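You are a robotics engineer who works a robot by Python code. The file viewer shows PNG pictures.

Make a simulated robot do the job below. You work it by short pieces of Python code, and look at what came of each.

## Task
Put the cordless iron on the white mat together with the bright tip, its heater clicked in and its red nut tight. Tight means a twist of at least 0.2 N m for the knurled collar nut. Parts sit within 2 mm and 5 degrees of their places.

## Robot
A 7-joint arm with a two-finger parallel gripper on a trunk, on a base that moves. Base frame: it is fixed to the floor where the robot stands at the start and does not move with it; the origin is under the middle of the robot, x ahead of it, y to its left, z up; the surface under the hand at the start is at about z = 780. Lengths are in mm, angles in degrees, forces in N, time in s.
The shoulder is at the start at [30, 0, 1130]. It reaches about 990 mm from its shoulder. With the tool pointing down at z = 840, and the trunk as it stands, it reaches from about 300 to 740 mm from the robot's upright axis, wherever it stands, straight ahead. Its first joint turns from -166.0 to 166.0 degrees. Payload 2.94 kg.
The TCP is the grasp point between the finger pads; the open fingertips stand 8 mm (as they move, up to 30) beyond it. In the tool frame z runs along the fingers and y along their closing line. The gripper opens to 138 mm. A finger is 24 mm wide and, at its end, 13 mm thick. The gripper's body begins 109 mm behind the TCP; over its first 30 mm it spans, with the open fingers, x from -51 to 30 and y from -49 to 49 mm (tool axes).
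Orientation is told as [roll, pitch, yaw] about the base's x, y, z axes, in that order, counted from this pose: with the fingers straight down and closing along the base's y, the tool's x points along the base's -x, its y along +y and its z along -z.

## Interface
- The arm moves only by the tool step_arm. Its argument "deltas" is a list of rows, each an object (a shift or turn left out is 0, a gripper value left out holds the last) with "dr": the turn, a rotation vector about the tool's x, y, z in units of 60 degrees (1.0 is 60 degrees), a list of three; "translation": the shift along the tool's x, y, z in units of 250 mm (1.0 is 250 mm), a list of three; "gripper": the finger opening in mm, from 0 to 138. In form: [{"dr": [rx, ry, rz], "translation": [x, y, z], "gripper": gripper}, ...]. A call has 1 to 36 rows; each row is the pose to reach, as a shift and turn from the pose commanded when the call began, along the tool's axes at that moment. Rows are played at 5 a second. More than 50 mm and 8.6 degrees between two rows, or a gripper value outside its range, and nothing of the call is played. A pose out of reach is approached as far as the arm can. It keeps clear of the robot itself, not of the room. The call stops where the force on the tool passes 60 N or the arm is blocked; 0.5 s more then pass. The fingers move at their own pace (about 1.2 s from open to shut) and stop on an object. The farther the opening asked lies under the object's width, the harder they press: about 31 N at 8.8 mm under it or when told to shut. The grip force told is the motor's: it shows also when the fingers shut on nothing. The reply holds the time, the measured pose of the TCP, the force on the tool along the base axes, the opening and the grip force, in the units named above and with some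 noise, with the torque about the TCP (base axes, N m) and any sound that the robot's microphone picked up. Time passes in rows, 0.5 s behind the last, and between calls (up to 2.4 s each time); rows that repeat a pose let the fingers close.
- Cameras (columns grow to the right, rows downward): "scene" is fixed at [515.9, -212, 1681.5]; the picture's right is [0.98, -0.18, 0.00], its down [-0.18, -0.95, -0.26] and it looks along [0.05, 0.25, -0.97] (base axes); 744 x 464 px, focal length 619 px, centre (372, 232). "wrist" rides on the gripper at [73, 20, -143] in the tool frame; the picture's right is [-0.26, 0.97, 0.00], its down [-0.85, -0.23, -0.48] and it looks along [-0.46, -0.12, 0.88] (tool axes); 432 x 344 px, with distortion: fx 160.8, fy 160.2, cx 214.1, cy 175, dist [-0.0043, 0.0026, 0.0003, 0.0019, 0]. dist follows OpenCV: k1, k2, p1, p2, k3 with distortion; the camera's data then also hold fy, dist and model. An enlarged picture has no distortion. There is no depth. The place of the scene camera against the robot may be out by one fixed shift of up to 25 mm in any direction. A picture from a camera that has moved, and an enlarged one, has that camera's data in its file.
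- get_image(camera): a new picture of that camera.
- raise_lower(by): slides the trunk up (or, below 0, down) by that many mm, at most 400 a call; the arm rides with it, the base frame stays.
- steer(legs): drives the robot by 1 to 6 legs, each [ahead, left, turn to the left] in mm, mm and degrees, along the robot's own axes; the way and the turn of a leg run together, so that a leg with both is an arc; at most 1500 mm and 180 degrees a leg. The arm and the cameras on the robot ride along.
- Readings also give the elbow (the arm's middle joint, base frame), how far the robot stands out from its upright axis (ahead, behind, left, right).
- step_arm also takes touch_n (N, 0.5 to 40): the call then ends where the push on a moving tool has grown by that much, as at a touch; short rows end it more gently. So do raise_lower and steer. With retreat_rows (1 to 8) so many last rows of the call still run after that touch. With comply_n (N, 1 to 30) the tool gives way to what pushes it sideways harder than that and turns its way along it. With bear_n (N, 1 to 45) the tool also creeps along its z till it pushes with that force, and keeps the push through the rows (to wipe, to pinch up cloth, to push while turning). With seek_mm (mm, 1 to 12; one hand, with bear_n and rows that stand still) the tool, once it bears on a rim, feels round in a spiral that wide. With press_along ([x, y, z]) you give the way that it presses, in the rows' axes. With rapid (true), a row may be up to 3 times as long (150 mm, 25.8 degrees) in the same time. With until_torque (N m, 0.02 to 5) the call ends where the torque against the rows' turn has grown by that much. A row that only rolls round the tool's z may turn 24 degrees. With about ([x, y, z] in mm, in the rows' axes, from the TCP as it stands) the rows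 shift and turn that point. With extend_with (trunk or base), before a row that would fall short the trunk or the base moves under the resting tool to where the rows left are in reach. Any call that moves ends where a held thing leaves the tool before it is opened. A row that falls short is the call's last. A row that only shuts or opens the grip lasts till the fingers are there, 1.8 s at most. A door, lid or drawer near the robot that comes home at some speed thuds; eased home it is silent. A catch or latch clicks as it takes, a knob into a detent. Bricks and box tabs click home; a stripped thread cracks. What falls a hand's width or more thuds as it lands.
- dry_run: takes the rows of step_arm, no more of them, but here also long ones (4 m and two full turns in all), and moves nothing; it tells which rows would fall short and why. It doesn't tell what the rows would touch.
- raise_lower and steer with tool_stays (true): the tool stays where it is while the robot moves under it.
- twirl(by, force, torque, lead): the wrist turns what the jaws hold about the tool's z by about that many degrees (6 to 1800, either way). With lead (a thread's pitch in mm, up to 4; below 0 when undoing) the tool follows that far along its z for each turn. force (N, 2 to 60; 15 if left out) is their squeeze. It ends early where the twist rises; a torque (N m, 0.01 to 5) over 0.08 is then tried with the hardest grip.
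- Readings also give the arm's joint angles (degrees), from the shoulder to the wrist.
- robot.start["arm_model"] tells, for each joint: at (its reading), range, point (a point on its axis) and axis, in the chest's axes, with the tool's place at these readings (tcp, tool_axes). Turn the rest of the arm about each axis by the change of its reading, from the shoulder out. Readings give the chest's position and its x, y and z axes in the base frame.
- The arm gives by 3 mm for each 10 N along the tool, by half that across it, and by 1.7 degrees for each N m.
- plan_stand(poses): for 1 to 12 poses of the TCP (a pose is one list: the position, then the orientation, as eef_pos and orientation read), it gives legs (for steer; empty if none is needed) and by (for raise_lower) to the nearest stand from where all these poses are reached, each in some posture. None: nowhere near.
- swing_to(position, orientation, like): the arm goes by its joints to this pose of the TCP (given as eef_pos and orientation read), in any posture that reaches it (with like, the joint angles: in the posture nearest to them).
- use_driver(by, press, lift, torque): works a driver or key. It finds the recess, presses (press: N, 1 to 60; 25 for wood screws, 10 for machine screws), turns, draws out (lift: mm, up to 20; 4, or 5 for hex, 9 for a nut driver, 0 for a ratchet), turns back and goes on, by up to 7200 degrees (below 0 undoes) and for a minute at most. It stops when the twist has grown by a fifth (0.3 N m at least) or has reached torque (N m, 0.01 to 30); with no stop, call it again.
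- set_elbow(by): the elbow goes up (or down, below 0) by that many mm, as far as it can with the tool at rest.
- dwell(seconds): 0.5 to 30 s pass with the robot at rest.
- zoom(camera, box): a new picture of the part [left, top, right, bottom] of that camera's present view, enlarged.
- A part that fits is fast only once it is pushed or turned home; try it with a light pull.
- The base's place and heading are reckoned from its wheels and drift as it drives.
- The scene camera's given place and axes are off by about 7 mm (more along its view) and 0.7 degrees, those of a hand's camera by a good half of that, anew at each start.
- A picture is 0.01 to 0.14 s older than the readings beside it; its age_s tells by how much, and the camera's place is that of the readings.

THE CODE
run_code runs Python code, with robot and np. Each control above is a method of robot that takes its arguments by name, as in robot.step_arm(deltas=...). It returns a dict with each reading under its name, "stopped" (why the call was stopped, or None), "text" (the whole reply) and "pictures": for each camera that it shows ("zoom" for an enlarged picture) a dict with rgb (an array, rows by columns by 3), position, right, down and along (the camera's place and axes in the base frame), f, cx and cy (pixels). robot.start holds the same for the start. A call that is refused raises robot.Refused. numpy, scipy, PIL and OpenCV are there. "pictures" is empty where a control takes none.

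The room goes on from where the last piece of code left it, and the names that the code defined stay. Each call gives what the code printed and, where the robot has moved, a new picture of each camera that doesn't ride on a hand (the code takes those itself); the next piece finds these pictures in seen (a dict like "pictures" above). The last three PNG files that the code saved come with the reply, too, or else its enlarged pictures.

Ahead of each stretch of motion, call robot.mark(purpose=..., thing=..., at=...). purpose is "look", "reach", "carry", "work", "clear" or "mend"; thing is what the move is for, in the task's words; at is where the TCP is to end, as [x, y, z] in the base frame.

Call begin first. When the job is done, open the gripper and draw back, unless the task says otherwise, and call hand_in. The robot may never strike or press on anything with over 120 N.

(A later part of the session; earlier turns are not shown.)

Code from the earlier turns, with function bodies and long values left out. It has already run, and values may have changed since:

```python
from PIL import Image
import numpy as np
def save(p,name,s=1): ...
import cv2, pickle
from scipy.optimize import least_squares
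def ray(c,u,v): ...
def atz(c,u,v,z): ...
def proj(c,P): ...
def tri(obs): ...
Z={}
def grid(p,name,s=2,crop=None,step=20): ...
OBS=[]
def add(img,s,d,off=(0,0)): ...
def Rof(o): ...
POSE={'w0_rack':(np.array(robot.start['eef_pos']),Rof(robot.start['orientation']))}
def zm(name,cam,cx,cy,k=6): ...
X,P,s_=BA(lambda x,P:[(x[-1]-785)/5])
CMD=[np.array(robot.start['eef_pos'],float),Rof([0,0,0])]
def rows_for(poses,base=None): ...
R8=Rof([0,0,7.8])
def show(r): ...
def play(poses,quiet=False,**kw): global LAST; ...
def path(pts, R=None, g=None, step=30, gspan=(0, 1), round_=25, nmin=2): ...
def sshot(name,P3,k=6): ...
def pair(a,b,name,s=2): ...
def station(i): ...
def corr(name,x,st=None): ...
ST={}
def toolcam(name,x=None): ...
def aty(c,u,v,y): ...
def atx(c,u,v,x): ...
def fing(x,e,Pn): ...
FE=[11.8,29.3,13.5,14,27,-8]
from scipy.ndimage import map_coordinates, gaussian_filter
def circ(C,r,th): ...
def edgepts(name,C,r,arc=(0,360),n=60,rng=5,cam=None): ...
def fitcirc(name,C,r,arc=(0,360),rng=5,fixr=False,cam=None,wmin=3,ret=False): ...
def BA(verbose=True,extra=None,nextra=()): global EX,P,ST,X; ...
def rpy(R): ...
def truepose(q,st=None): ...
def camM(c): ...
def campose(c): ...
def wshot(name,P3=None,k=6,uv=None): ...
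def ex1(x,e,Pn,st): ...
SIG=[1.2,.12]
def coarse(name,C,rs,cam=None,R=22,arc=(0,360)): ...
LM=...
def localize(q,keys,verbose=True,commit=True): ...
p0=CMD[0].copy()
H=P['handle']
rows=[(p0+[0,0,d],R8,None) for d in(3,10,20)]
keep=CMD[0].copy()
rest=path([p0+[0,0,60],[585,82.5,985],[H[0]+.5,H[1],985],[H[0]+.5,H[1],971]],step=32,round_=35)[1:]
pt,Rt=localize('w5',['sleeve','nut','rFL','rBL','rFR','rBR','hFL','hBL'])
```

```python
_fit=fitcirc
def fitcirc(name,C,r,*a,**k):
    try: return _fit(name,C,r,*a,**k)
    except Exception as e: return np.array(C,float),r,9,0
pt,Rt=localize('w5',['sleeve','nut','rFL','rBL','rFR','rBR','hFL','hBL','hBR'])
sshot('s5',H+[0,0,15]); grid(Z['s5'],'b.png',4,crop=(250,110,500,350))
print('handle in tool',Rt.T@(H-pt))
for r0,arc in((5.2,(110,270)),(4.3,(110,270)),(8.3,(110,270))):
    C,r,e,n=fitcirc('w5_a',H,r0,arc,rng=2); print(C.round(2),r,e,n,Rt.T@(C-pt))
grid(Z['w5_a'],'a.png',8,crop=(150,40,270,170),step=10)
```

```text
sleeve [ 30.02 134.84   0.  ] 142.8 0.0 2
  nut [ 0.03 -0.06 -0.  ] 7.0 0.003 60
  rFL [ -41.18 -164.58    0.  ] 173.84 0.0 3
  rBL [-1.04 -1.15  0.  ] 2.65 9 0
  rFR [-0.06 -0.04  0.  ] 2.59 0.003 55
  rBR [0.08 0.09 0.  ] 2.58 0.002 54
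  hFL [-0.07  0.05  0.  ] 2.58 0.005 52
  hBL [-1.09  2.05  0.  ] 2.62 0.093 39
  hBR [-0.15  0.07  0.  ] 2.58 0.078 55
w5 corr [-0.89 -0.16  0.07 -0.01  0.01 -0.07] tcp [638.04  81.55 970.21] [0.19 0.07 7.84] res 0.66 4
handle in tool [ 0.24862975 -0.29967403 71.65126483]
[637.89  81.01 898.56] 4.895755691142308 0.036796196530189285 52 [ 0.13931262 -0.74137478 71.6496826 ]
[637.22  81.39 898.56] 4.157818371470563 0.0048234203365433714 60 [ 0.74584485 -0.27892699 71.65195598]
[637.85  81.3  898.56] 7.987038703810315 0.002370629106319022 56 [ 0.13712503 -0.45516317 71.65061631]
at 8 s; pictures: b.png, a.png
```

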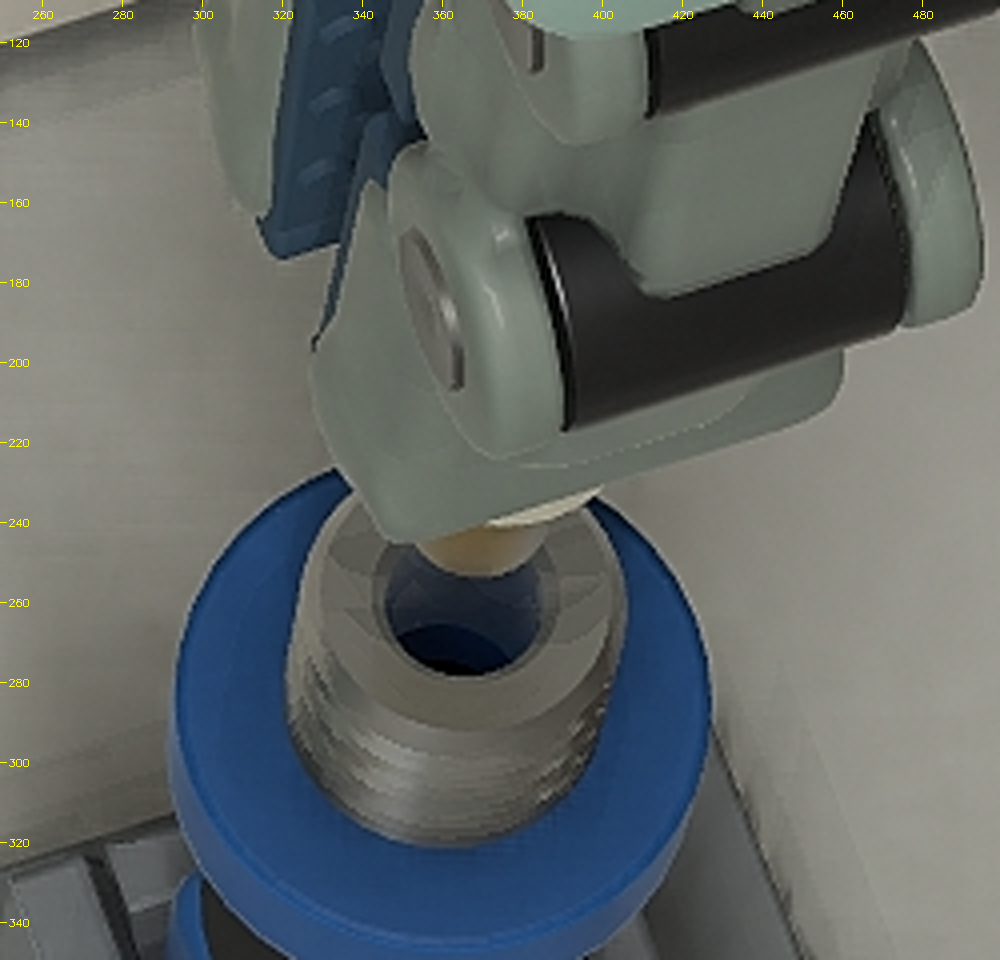

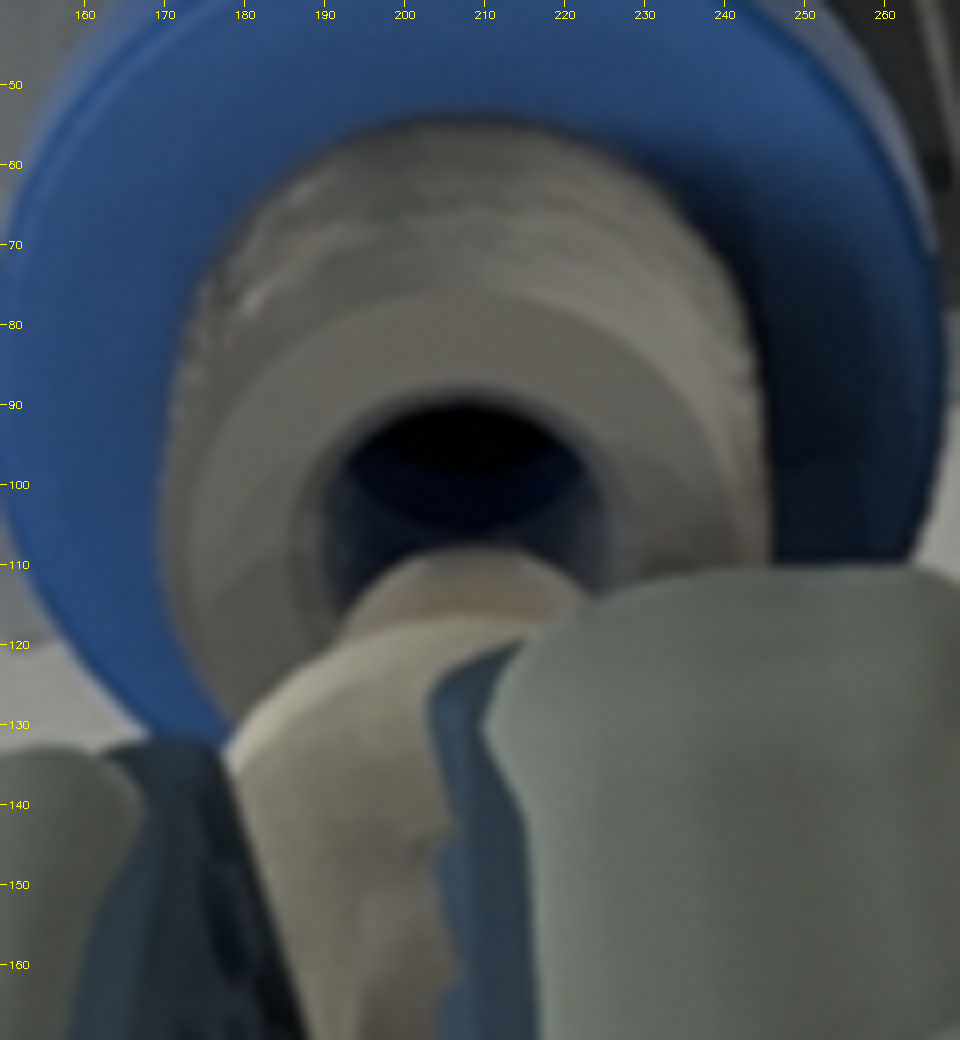

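```python
def joint(views,C,r,rng=3,fixr=False,fixz=False):
    C=np.array(C,float)
    for it in range(3):
        E=[]
        for nm,arc in views:
            e,w=edgepts(nm,C,r,arc,n=40,rng=rng if it==0 else 2); E.append((corr(nm,X),e[w>2]))
        def res(x):
            z=C[2] if fixz else x[2]; rr=r if fixr else x[3]
            return np.concatenate([np.linalg.norm(np.array([atz(c,u,v,z) for u,v in e])[:,:2]-x[:2],axis=1)-rr for c,e in E]+[[1e-4*(x[2]-C[2]),1e-4*(x[3]-r)]])
        s=least_squares(res,[*C,r],loss='cauchy',f_scale=.06); C=s.x[:3].copy(); r=s.x[3]
    return C,r,np.median(np.abs(s.fun))
def overlay(name,circs,fn,s=6,crop=None):
    c=corr(name,X); im=Z[name]['rgb']; x0,y0,x1,y1=crop or (0,0,im.shape[1],im.shape[0])
    im=cv2.resize(np.ascontiguousarray(im[y0:y1,x0:x1]),None,fx=s,fy=s,interpolation=cv2.INTER_CUBIC)
    cols=[(255,0,0),(0,255,0),(255,255,0),(0,255,255),(255,0,255)]
    for j,(C,r) in enumerate(circs):
        for u,v in proj(c,circ(C,r,np.radians(np.arange(0,360,8)))): cv2.circle(im,(int((u-x0)*s),int((v-y0)*s)),1,cols[j%5],-1)
    if fn: Image.fromarray(im).save(fn)
    return im
C0,e=tri([(corr('w5_a',X),208,125),(corr('s5',X),369.5,235.5)]); print(C0,e)
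C,r,e=joint([('w5_a',(135,225)),('s5',(215,315))],C0,3.9); print('plug',C.round(2),r,e,Rt.T@(C-pt))
C2,r2,e=joint([('w5_a',(110,270)),('s5',(180,340))],H,8.0); print('top',C2.round(2),r2,e,Rt.T@(C2-pt))
overlay('w5_a',[(C,r),(C2,r2),(C2,5.15)],'a.png',8,(150,40,270,170)); overlay('s5',[(C,r),(C2,r2),(C2,5.15)],'b.png',8,(310,200,430,320));
```

```text
[637.24095134  81.59042191 911.10692342] [np.float64(0.1580220234754407), np.float64(0.15802202347547797)]
plug [637.58  81.7  909.56] 3.8151197554963803 0.022814665486605712 [ 0.36568264  0.01391985 60.65915873]
top [637.81  81.27 898.32] 7.926466456952181 0.012500589252411487 [ 0.17624546 -0.48220805 71.88874249]
at 8 s; pictures: a.png, b.png
```

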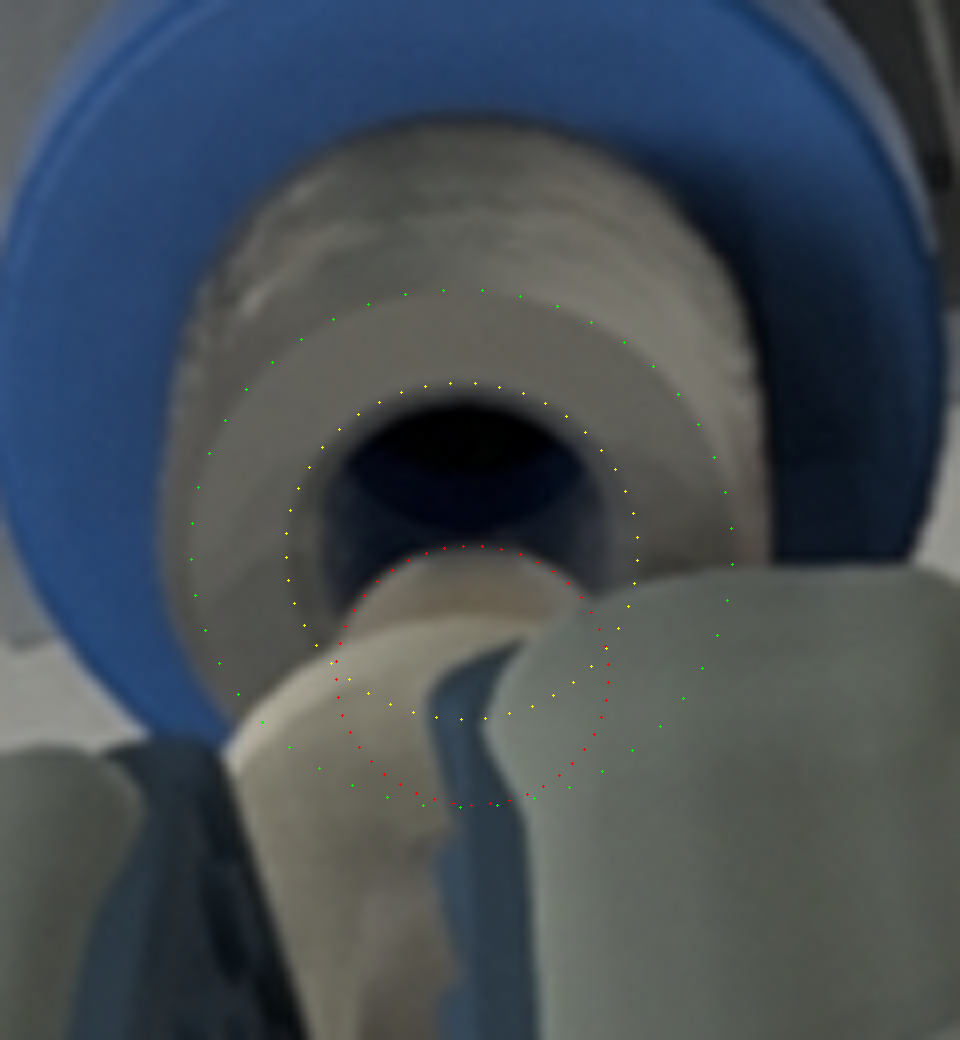

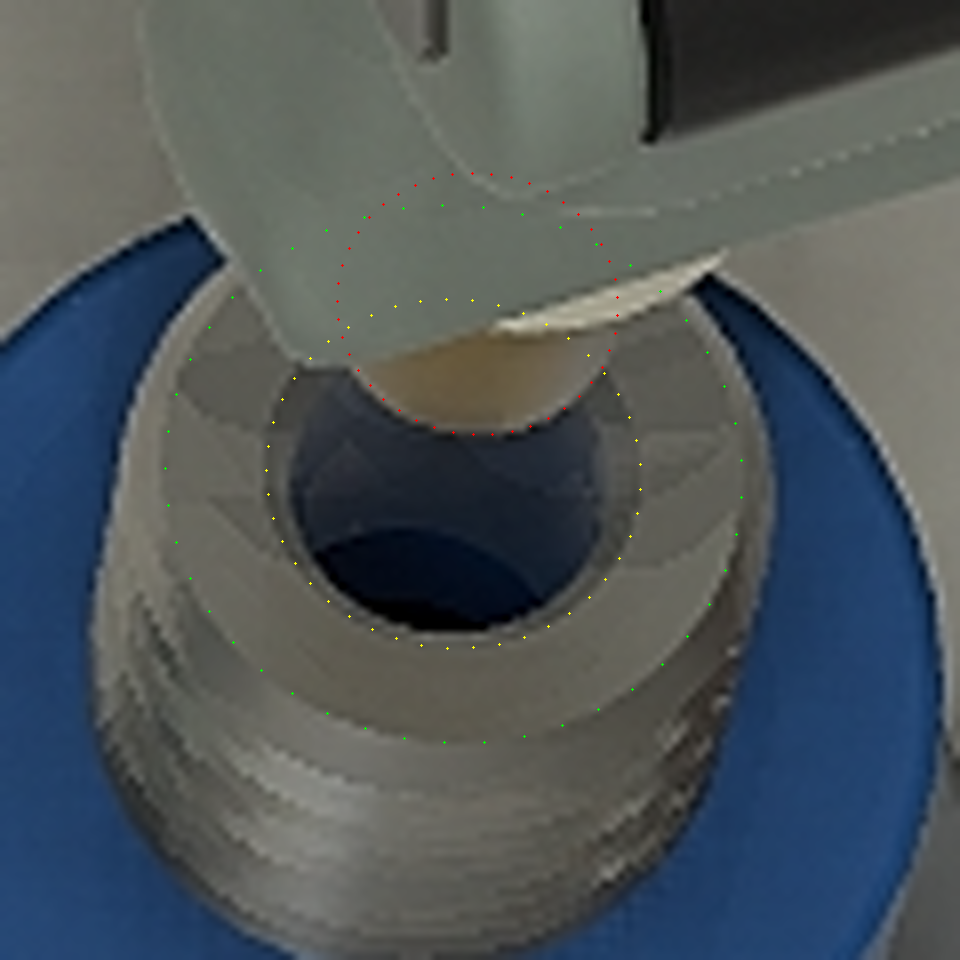

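```python
CMD[0]=pt.copy(); p0=pt+[.2,-.45,0]
robot.mark(purpose='work',thing='heater',at=[638.2,81.1,944])
r=play([(p0-[0,0,d],R8,None) for d in(3,7,11,14,17,19.5,21.5,23.5,25,26.5)],touch_n=5)
wshot('w6_a',uv=(213,160)); save(Z['w6_a'],'a.png',2.5)
pt,Rt=localize('w6',['nut','rFR','rBR','hFL'],verbose=False); print(pt,rpy(Rt),Rt.T@(H-pt))
sshot('s6',H+[0,0,15]); grid(Z['s6'],'b.png',4,crop=(250,110,500,350))
```

```text
{'stopped': None, 't': 10.6, 'eef_pos': [637.2, 80.5, 945.6], 'orientation': [0.1, -0.1, 7.8], 'ft_force': [0.4, -0.3, 0.3], 'ft_torque': [-0.03, -0.04, -0.05], 'gripper_width': 6.1, 'finger_force': 29.6}
joint angles: [-10.6, 47.2, -5.4, 70.7, 4.6, 62.3, -3.1] | joints allow a turn about the tool's z of: [200.0, -190.0]
[637.6008337   80.79438927 945.17437491] [0.15839104 0.01932279 7.86409162] [-0.21858437  0.49113028 46.61318353]
at 11 s; pictures: scene, a.png, b.png
```

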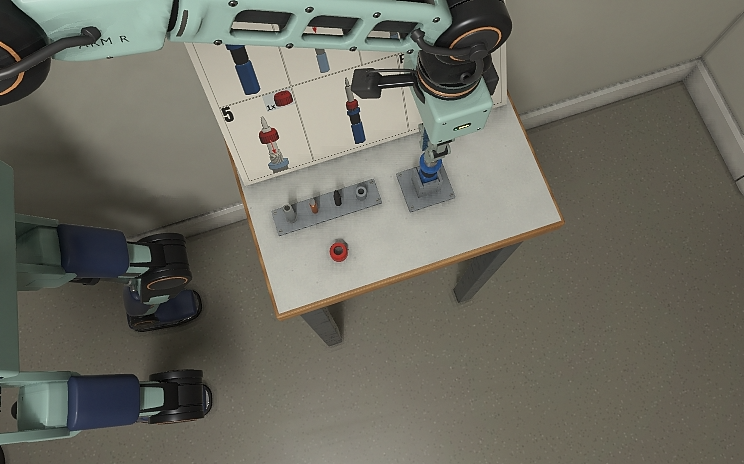

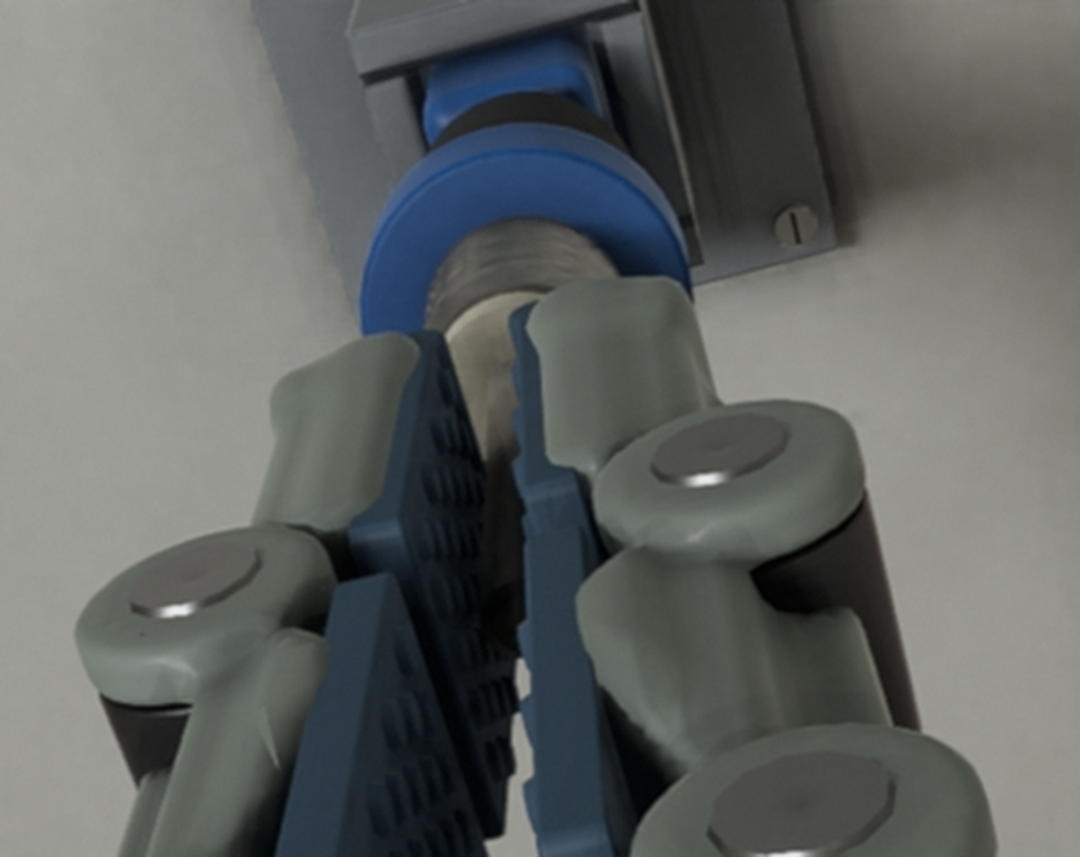

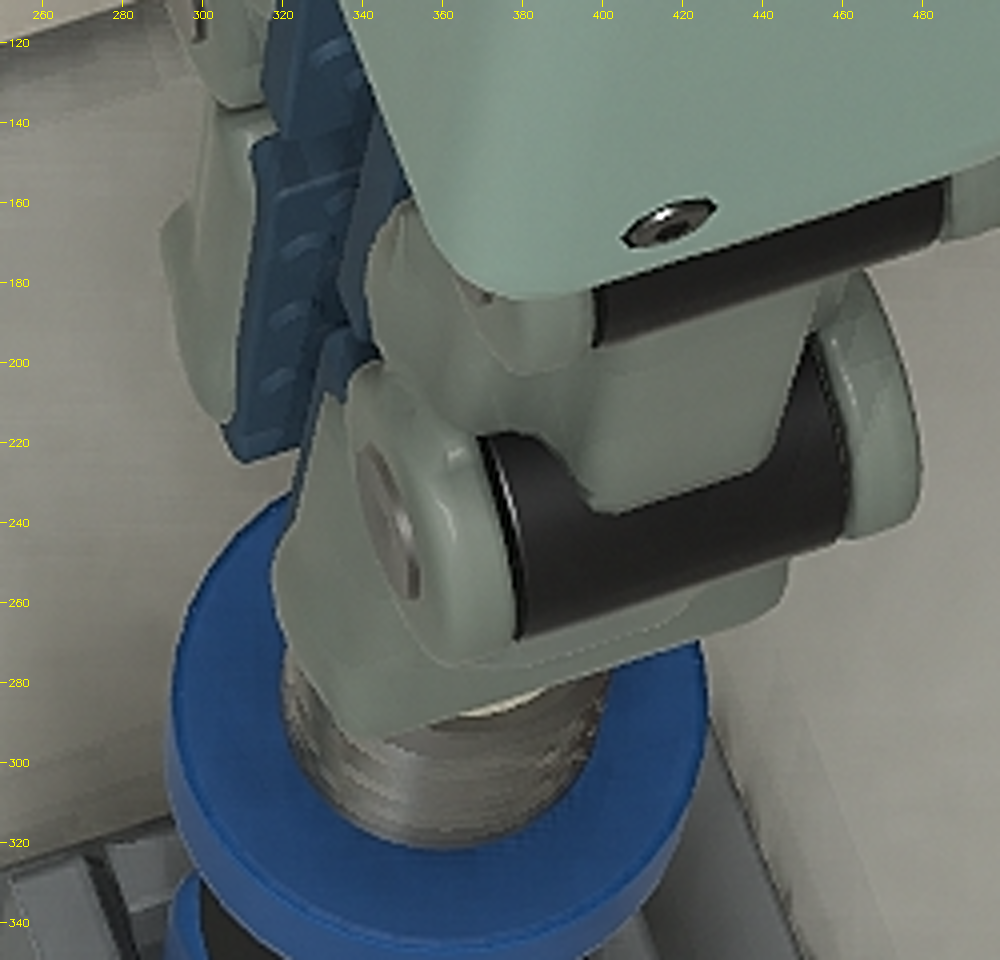

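```python
CMD[0]=pt.copy(); p0=pt.copy()+[.2,.2,0]
r=play([(p0-[0,0,d],R8,None) for d in(1.5,3,4.2,5.4,6.5,7.5)],touch_n=16)
wshot('w7_a',uv=(213,160)); save(Z['w7_a'],'a.png',2.5)
pt,Rt=localize('w7',['nut','rFR','rBR','hFL'],verbose=False); print(pt,rpy(Rt),Rt.T@(H-pt))
```

```text
{'stopped': None, 't': 12.0, 'eef_pos': [638.0, 82.3, 943.0], 'orientation': [0.1, -0.2, 7.8], 'ft_force': [0.5, -0.6, 10.6], 'ft_torque': [-0.05, 0.03, 0.01], 'gripper_width': 6.1, 'finger_force': 29.8}
joint angles: [-10.6, 47.5, -5.3, 70.5, 4.6, 62.0, -3.0] | joints allow a turn about the tool's z of: [200.0, -200.0] | heard: snap
[638.27562166  81.19143911 943.39743846] [ 0.12550756 -0.16423815  7.87423915] [ 0.64836288  0.22088265 44.83369941]
at 12 s; pictures: scene, a.png
```

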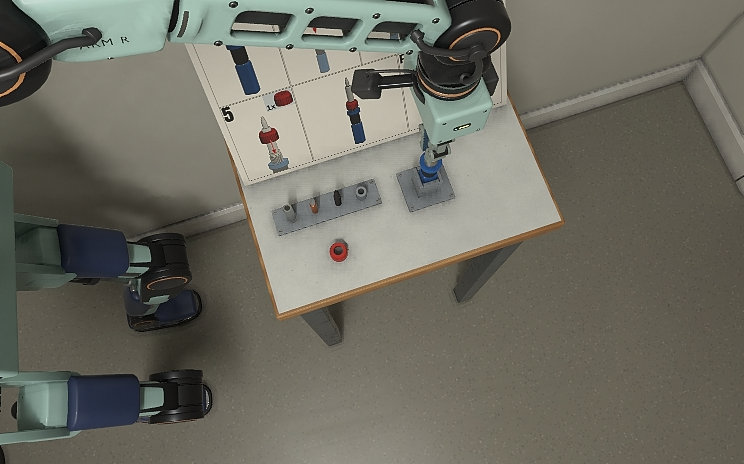

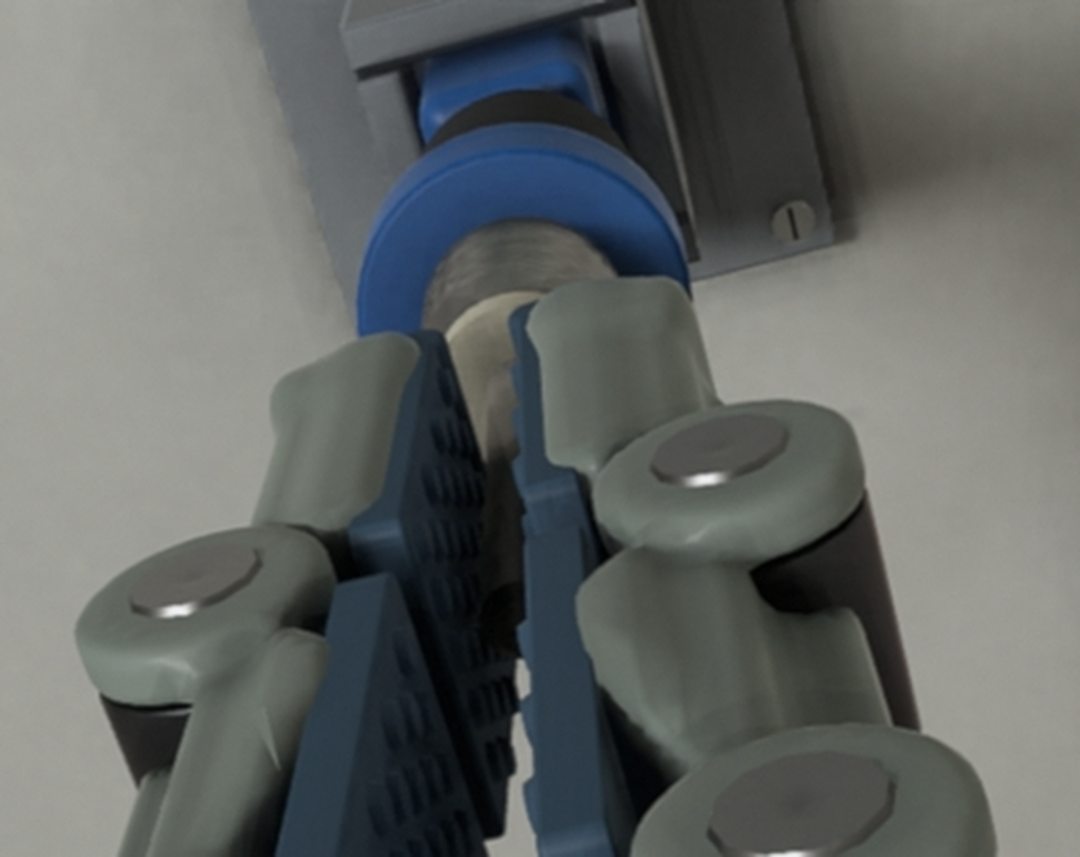

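```python
print(CMD[0])
r=play([(p0+[0,0,d],R8,None) for d in(-4,-1.5,0.3,0.3,0.3)])
wshot('w8_a',uv=(213,160)); save(Z['w8_a'],'a.png',2.5)
pt,Rt=localize('w8',['nut','rFR','rBR','hFL'],verbose=False); print(pt,rpy(Rt),Rt.T@(H-pt))
sshot('s8',H+[0,0,15]); grid(Z['s8'],'b.png',4,crop=(250,110,500,350))
for n in ('s5','s6','s8'):
    print(n,fitcirc(n,[637.3,81.3,884.5],15,(180,340),rng=5))
```

```text
[637.8008337   80.99438927 937.67437491]
{'stopped': None, 't': 13.1, 'eef_pos': [637.6, 81.5, 944.7], 'orientation': [0.1, 0.0, 7.8], 'ft_force': [-0.6, 0.1, -1.2], 'ft_torque': [-0.04, -0.03, 0.01], 'gripper_width': 6.1, 'finger_force': 29.5}
mean force: [-0.21, -0.06, -0.63] | joint angles: [-10.6, 47.3, -5.3, 70.6, 4.6, 62.3, -3.0] | joints allow a turn about the tool's z of: [200.0, -190.0]
[637.93161376  81.37017487 944.28620077] [ 0.07684054 -0.02730325  7.87377559] [ 0.22535825  0.03358952 45.72352862]
s5 (array([637.51103321,  80.57403523, 884.5       ]), np.float64(14.915750744296517), np.float64(0.049343268224086856), 60)
s6 (array([637.40923935,  80.84987444, 884.5       ]), np.float64(15.040171370283188), np.float64(0.004973170788160175), 45)
s8 (array([637.50888646,  81.30018535, 884.5       ]), np.float64(15.014378333394976), np.float64(0.005261171403237341), 47)
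at 13 s; pictures: scene, a.png, b.png
```

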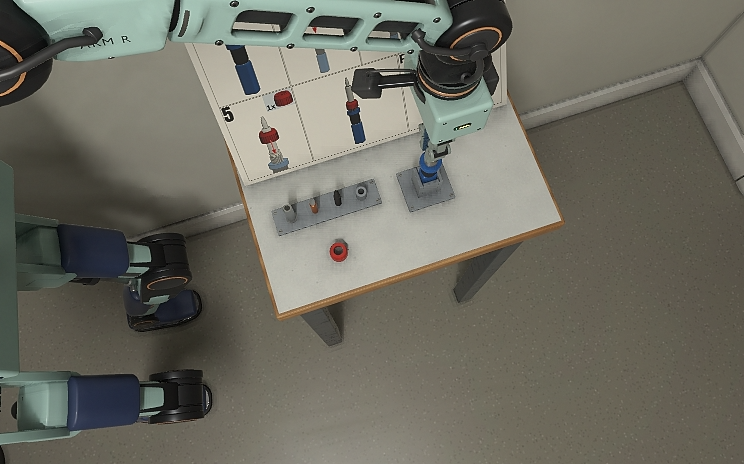

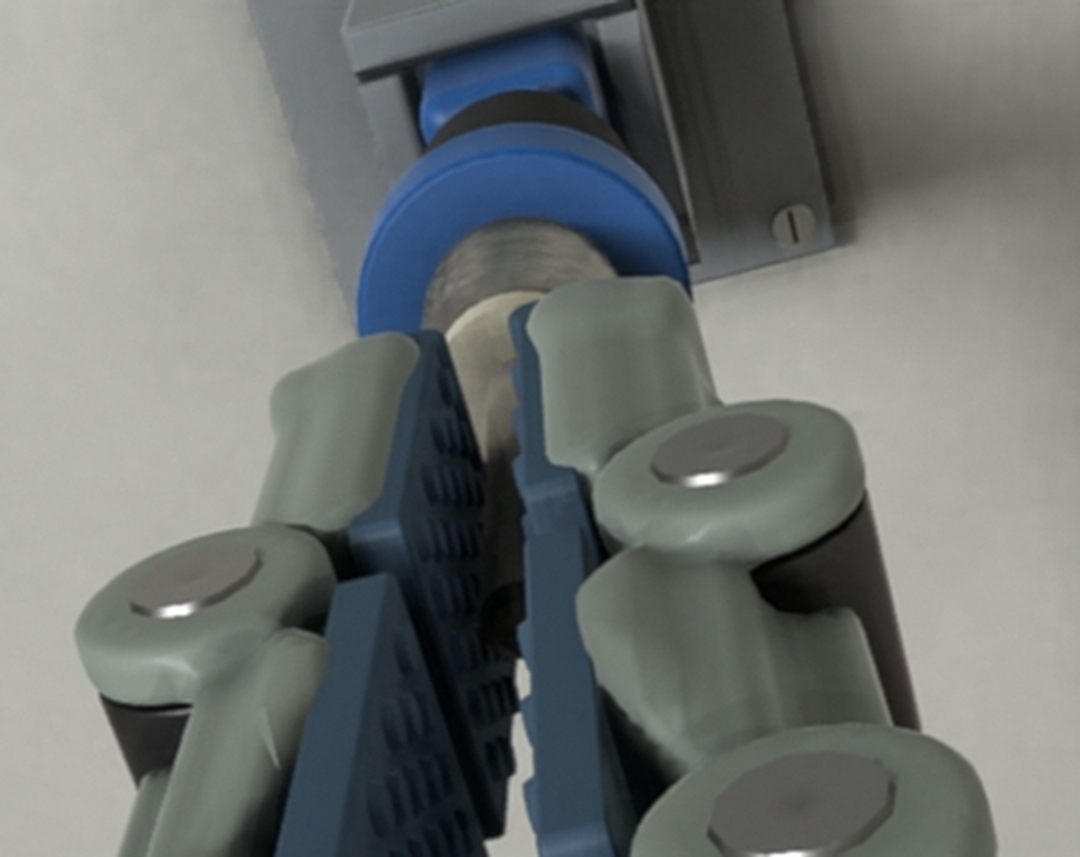

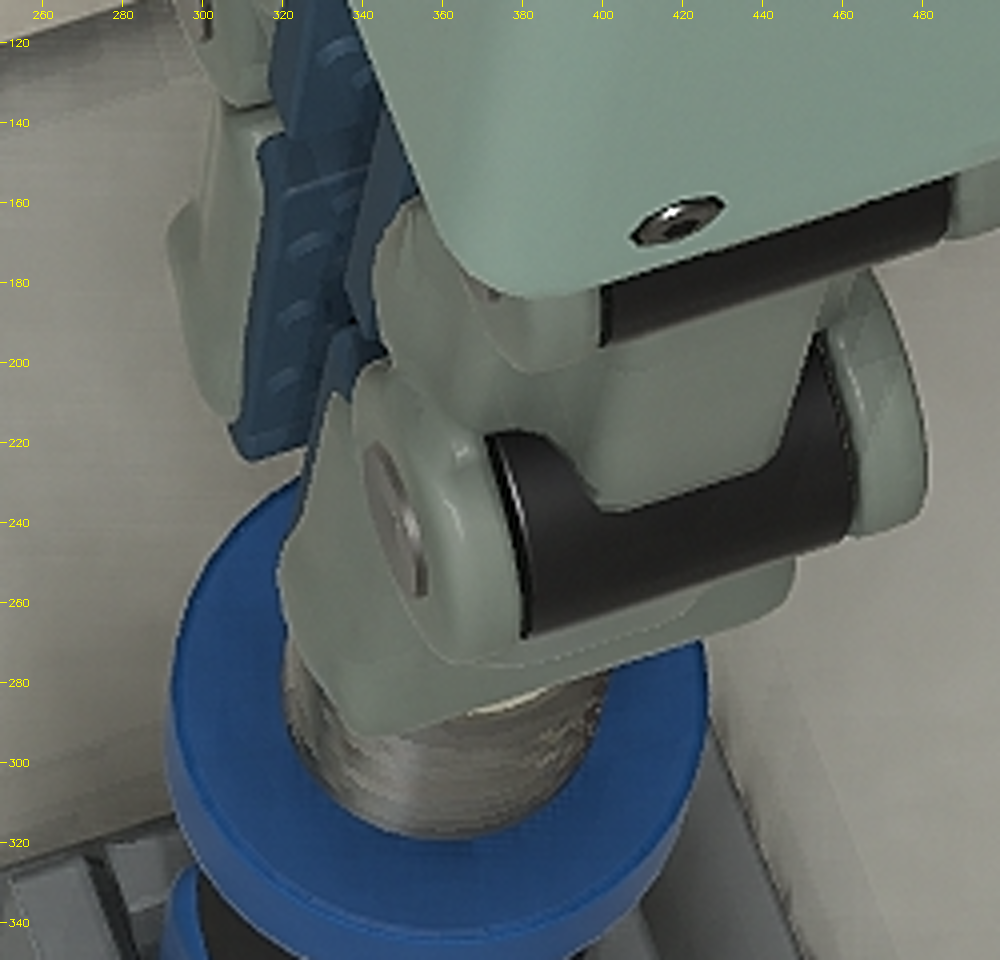

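```python
def shift(a,b,box):
    x0,y0,x1,y1=box; A=cv2.cvtColor(Z[a]['rgb'],cv2.COLOR_RGB2GRAY).astype(np.float32); B=cv2.cvtColor(Z[b]['rgb'],cv2.COLOR_RGB2GRAY).astype(np.float32)
    m=np.zeros(A.shape,np.uint8); m[y0:y1,x0:x1]=1
    W=np.eye(2,3,dtype=np.float32); _,W=cv2.findTransformECC(A,B,W,cv2.MOTION_TRANSLATION,(3,100,1e-5),m,3); return W[:,2].round(2)
for a,b in(('w6_a','w7_a'),('w7_a','w8_a')):
    print(a,b,'collar',shift(a,b,(150,45,265,100)),'screw',shift(a,b,(303,75,335,105)),'holder',shift(a,b,(130,5,165,45)))
```

```text
w6_a w7_a collar [-1.2  -0.27] screw [-0.99 -1.82] holder [-2.31 -1.93]
w7_a w8_a collar [0.2  0.13] screw [0.05 1.46] holder [0.63 1.16]
at 13 s; pictures: none, as the robot has not moved
```

```python
T=P['tip']; Sv=P['sleeve']; N=P['nut']
print('tip shoulder out',joint([('s_rack',(180,360)),('w2_e',(0,180))],[T[0],T[1],820],4.8,rng=5))
print('tip shoulder in',joint([('s_rack',(200,340)),('w2_e',(20,160))],[T[0],T[1],822],3.7,rng=3))
print('tip base',fitcirc('s_rack',[T[0],T[1],788.3],4.8,(200,350),rng=4))
print('sleeve flange',joint([('s_rack',(230,380)),('w2_b',(-40,60))],[Sv[0],Sv[1],790],8,rng=4))
ims=[overlay('s_rack',[([T[0],T[1],z],4.8) for z in(788.3,815,820,825)]+[([Sv[0],Sv[1],790],8)],None,5,(80,170,320,350))]
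Image.fromarray(ims[0]).save('a.png')
overlay('s_nut',[([N[0],N[1],z],13) for z in(785,790,796)]+[(N,11.2)],'b.png',6,(300,170,450,320))
overlay('w2_c',[([N[0],N[1],z],13) for z in(785,790,796)]+[(N,11.2)],'c.png',5,(120,70,320,260));
```

```text
tip shoulder out (array([469.2290496 ,  73.17971839, 819.84672975]), np.float64(4.996462609946665), np.float64(0.012573430174439792))
tip shoulder in (array([469.21342349,  73.19768495, 821.11285352]), np.float64(3.677313933951228), np.float64(0.010006494237168262))
tip base (array([469.29071935,  73.03980974, 788.3       ]), np.float64(5.004320051780517), np.float64(0.002309129752538386), 60)
sleeve flange (array([433.62852083,  67.92681886, 790.4859343 ]), np.float64(8.751126562940113), np.float64(0.040252979373879505))
at 13 s; pictures: a.png, b.png, c.png
```

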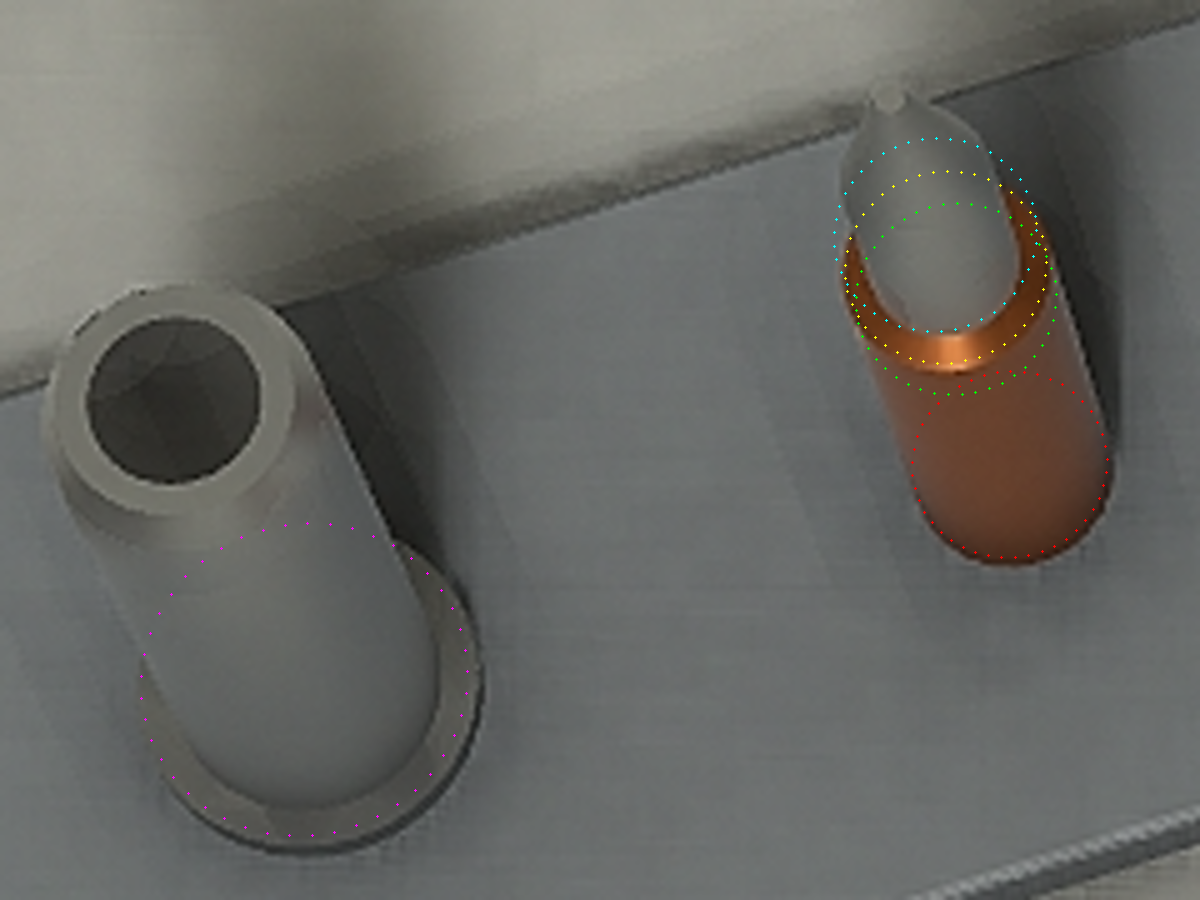

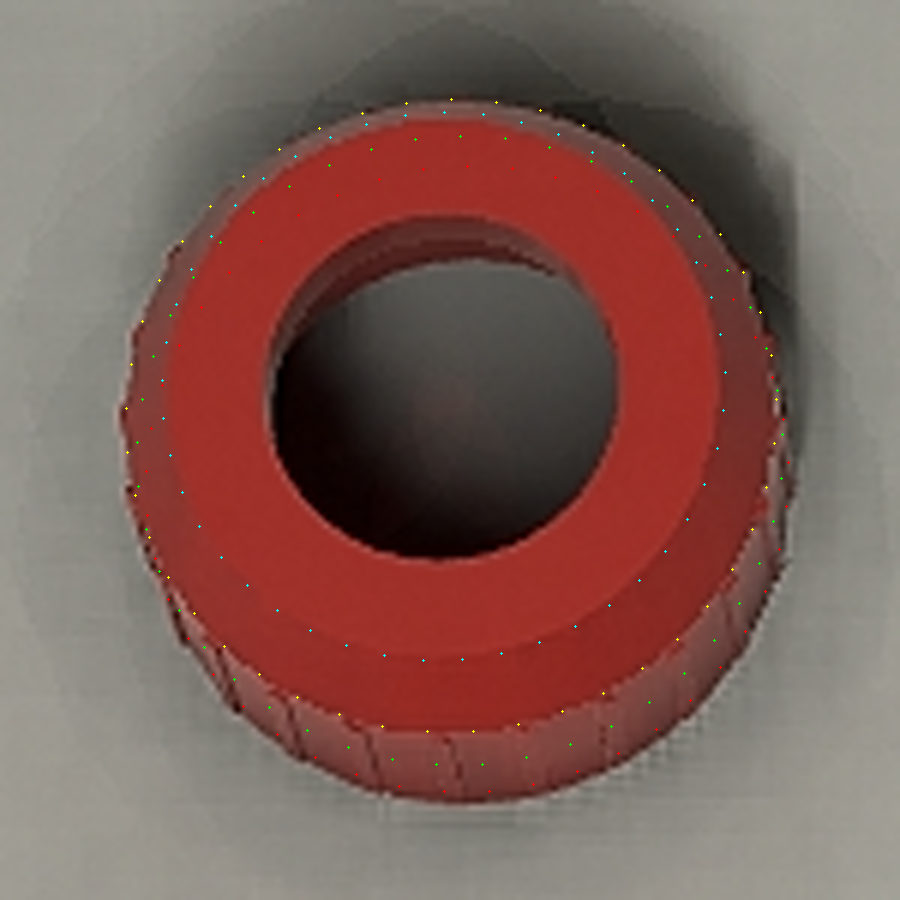

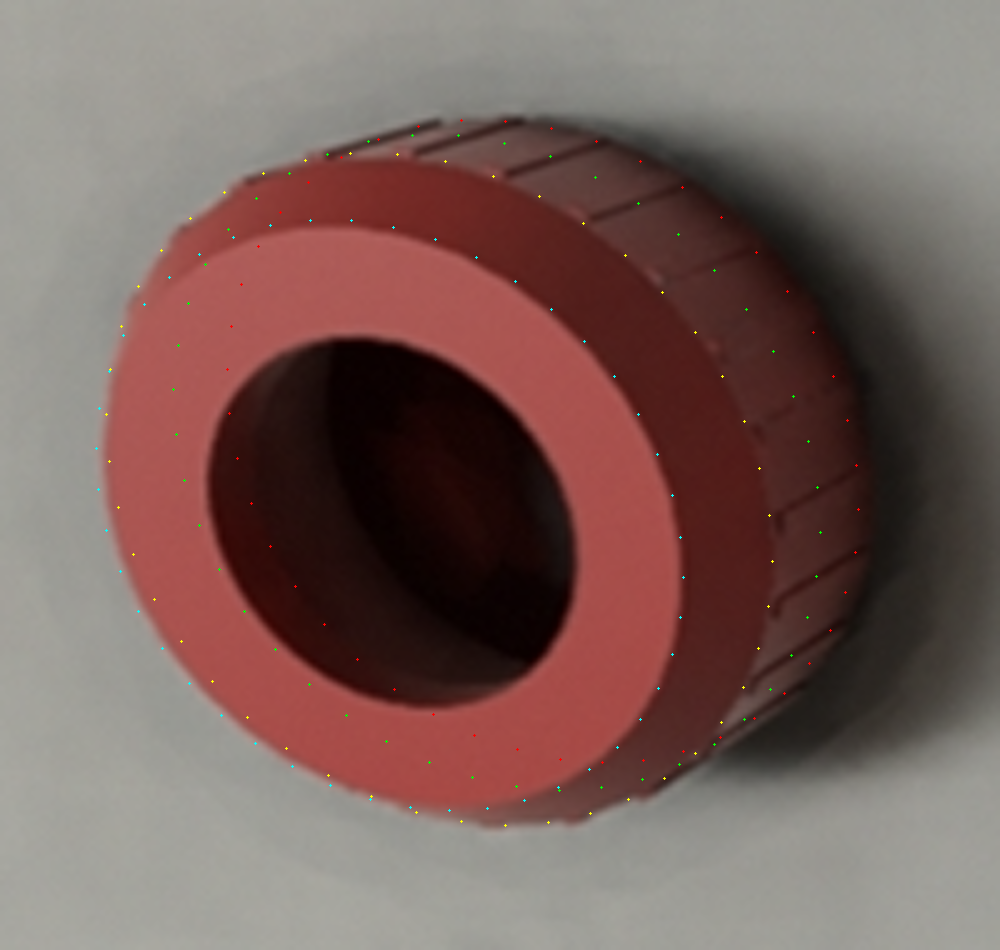

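```python
robot.mark(purpose='clear',thing='heater',at=[637.9,81.4,985])
CMD[0]=truepose('w8')[0].copy(); p0=CMD[0].copy()
r=play([(p0+[0,0,-2],R8,None),(p0+[0,0,-2],R8,22)])
robot.mark(purpose='reach',thing='bright tip',at=[469.2,73.2,831.5])
CMD[0]=p0+[0,0,-1.2]
r=play(path([p0+[0,0,52],[560,78,975],[469.2,73.2,915],[469.2,73.2,845]],g=24,step=36,round_=30))
wshot('w9_a',uv=(213,168)); save(Z['w9_a'],'a.png',2.5)
c=robot.get_image(camera='wrist')['pictures']['wrist']; save(c,'b.png',2)
pt,Rt=localize('w9',['sleeve','nut','rFL','rBL','tip']); print(Rt.T@(T-pt))
sshot('s9',H+[0,0,15]); save(Z['s9'],'c.png',1.5)
```

```text
{'stopped': None, 't': 13.8, 'eef_pos': [638.0, 81.6, 944.0], 'orientation': [0.1, -0.1, 7.8], 'ft_force': [-0.1, -0.3, 0.0], 'ft_torque': [0.0, 0.02, 0.01], 'gripper_width': 22.1, 'finger_force': 0.0}
joint angles: [-10.6, 47.5, -5.3, 70.6, 4.6, 62.1, -3.1] | joints allow a turn about the tool's z of: [200.0, -190.0]
{'stopped': None, 't': 16.8, 'eef_pos': [469.5, 73.7, 843.5], 'orientation': [-0.2, 0.0, 7.9], 'ft_force': [0.0, 0.0, 1.0], 'ft_torque': [0.02, 0.02, -0.02], 'gripper_width': 23.0, 'finger_force': 0.1}
joint angles: [-14.1, 36.1, -5.5, 113.7, 6.0, 30.5, -3.4] | joints allow a turn about the tool's z of: [220.0, -230.0]
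  sleeve [-0.01 -0.01  0.  ] 4.04 0.0 60
  nut [0.03 0.02 0.  ] 7.0 0.002 60
  rFL [0.02 0.05 0.  ] 2.63 0.001 60
  rBL [-0.04 -0.04  0.  ] 2.63 0.043 59
  tip [-0.09 -0.06  0.  ] 0.66 0.005 49
w9 corr [-0.07  1.25  0.22 -0.02  0.06 -0.1 ] tcp [469.31  73.24 843.46] [-0.2   0.16  7.86] res 0.68 4
[ 0.11542462  0.09285051 -2.2947033 ]
at 17 s; pictures: scene, a.png, b.png, c.png
```

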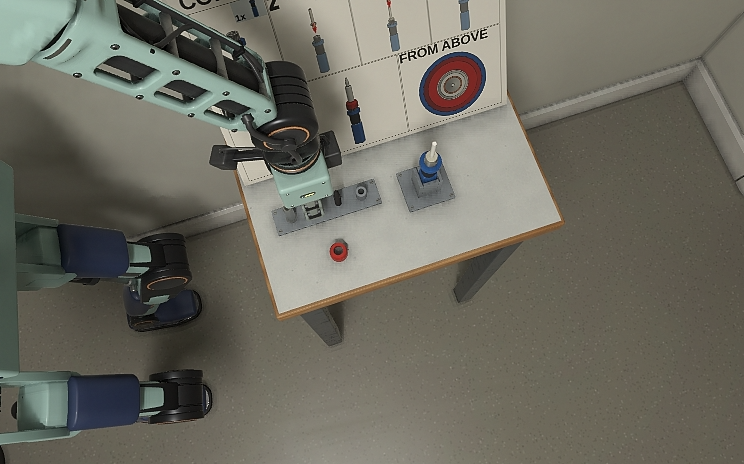

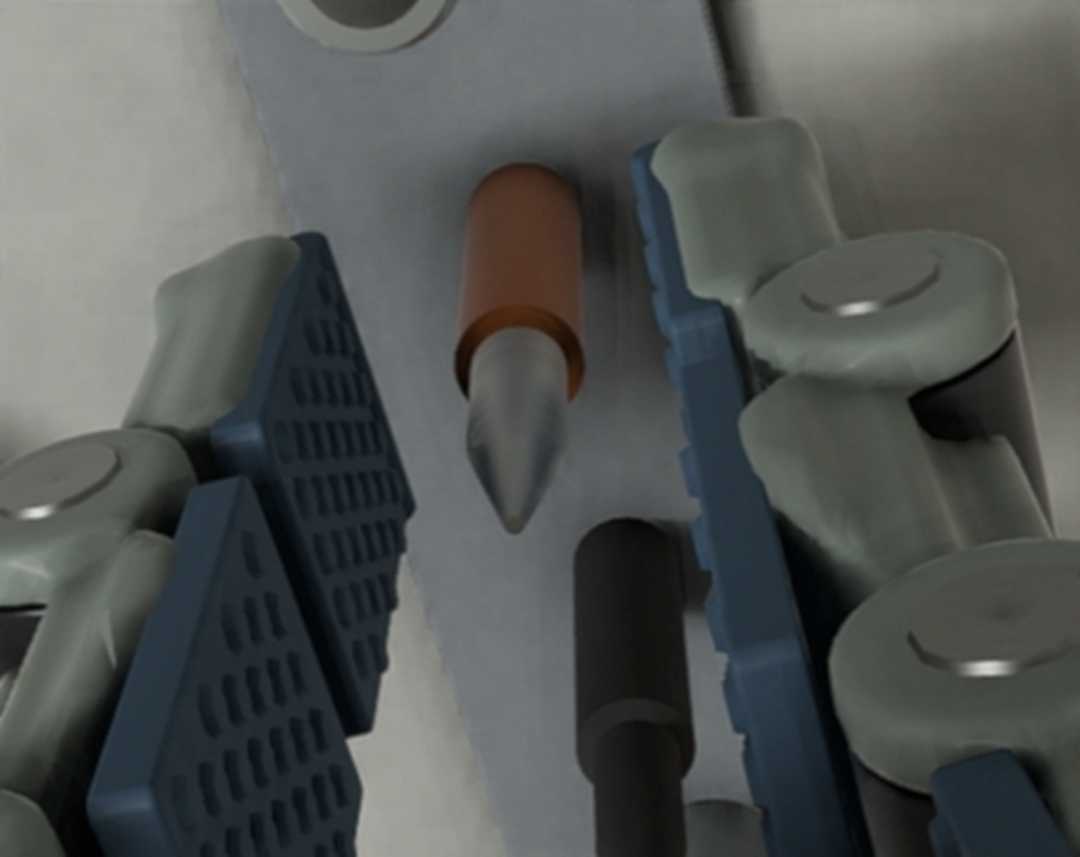

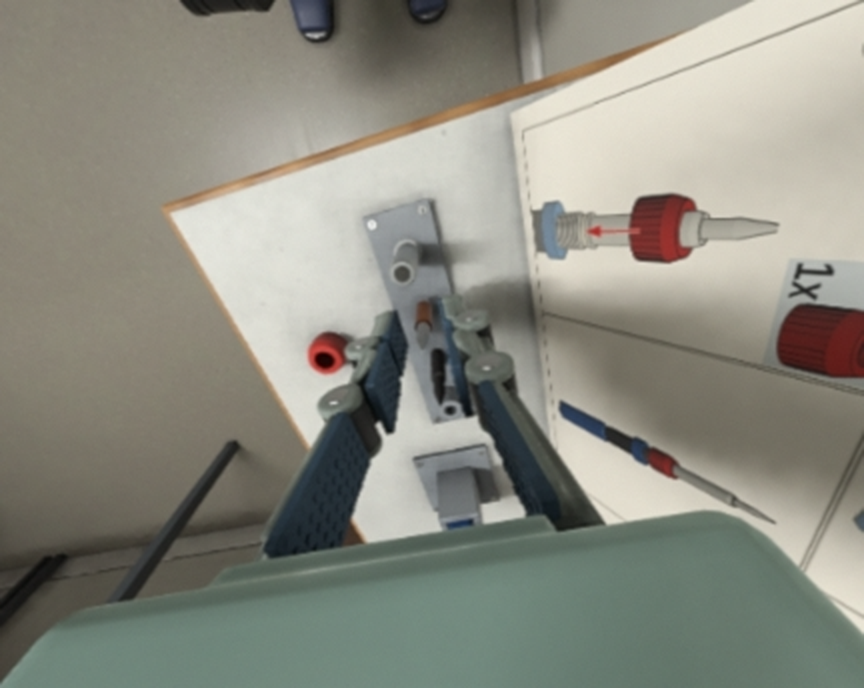

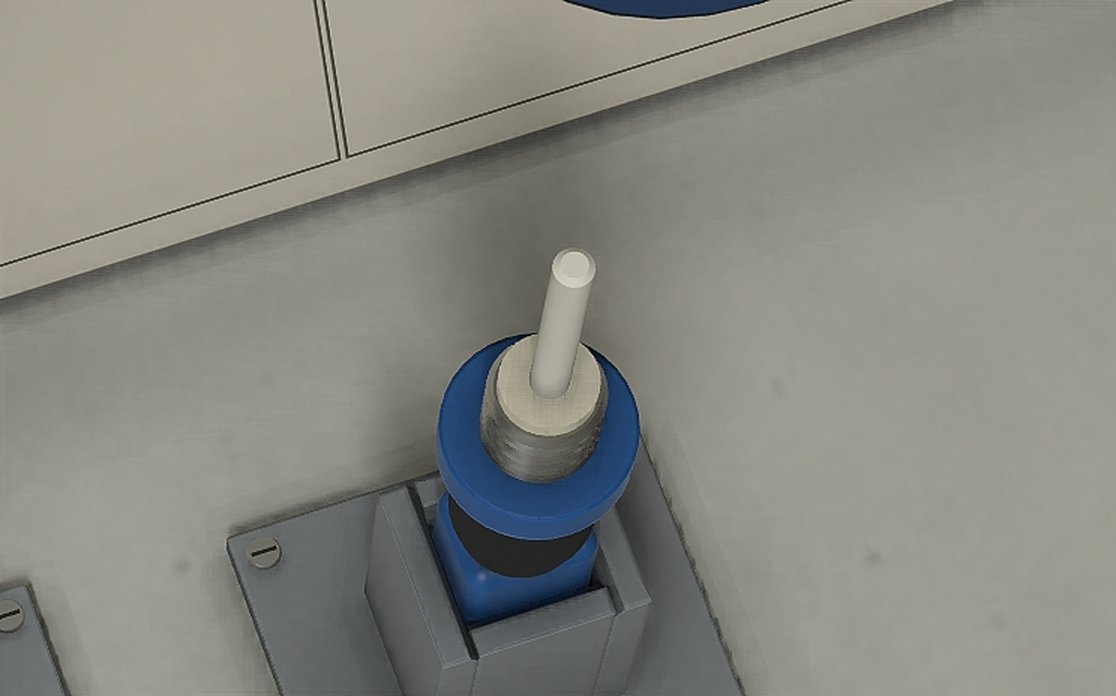

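```python
print('flange',fitcirc('s9',[H[0],H[1],900.3],7.5,(140,400),rng=4))
C=coarse('s9',np.array([H[0],H[1],943.1]),[2.0]); print('rod top',fitcirc('s9',C,2.0,rng=2))
CMD[0]=pt.copy(); p1=np.array([469.2,73.3,831.5])
r=play([(pt*.6+p1*.4,R8,20),(pt*.15+p1*.85,R8,16),(p1,R8,14),(p1,R8,0)])
wshot('wa_a',uv=(213,168)); save(Z['wa_a'],'a.png',3)
pt,Rt=localize('wa',['sleeve','nut','rFL','rBL']); TB=Rt.T@(np.array([469.29,73.04,788.3])-pt); print(Rt.T@(T-pt),TB)
print(fitcirc('wa_a',[469.29,73.04,788.3],5,(120,250),rng=3))
```

```text
flange (array([637.19497232,  80.73436583, 900.3       ]), np.float64(7.520748698031292), np.float64(0.013311453402800044), 54)
rod top (array([637.45267487,  81.61448786, 943.1       ]), np.float64(1.995085863623798), np.float64(0.0020244357557628323), 56)
{'stopped': None, 't': 18.2, 'eef_pos': [468.3, 74.8, 833.0], 'orientation': [-0.2, 0.0, 7.9], 'ft_force': [0.5, -0.4, 0.3], 'ft_torque': [0.04, 0.01, 0.0], 'gripper_width': 9.9, 'finger_force': 30.6}
joint angles: [-13.9, 37.6, -5.2, 113.6, 6.2, 29.1, -3.5] | joints allow a turn about the tool's z of: [220.0, -230.0]
  sleeve [-0.02 -0.03  0.  ] 4.05 0.0 60
  nut [0.03 0.   0.  ] 7.0 0.001 60
  rFL [0.01 0.03 0.  ] 2.63 0.001 60
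  rBL [ 0.02 -0.08  0.  ] 2.62 0.037 58
wa corr [-0.03  0.93  0.23 -0.02  0.05 -0.04] tcp [469.28  73.05 832.24] [-0.16  0.09  7.78] res 0.62 4
[  0.07614156   0.23770914 -13.51038698] [-0.07443276  0.10913085 43.94097425]
(array([469.40992384,  73.43435618, 788.3       ]), np.float64(4.99245772570858), np.float64(0.009529692750287921), 54)
at 18 s; pictures: scene, a.png
```

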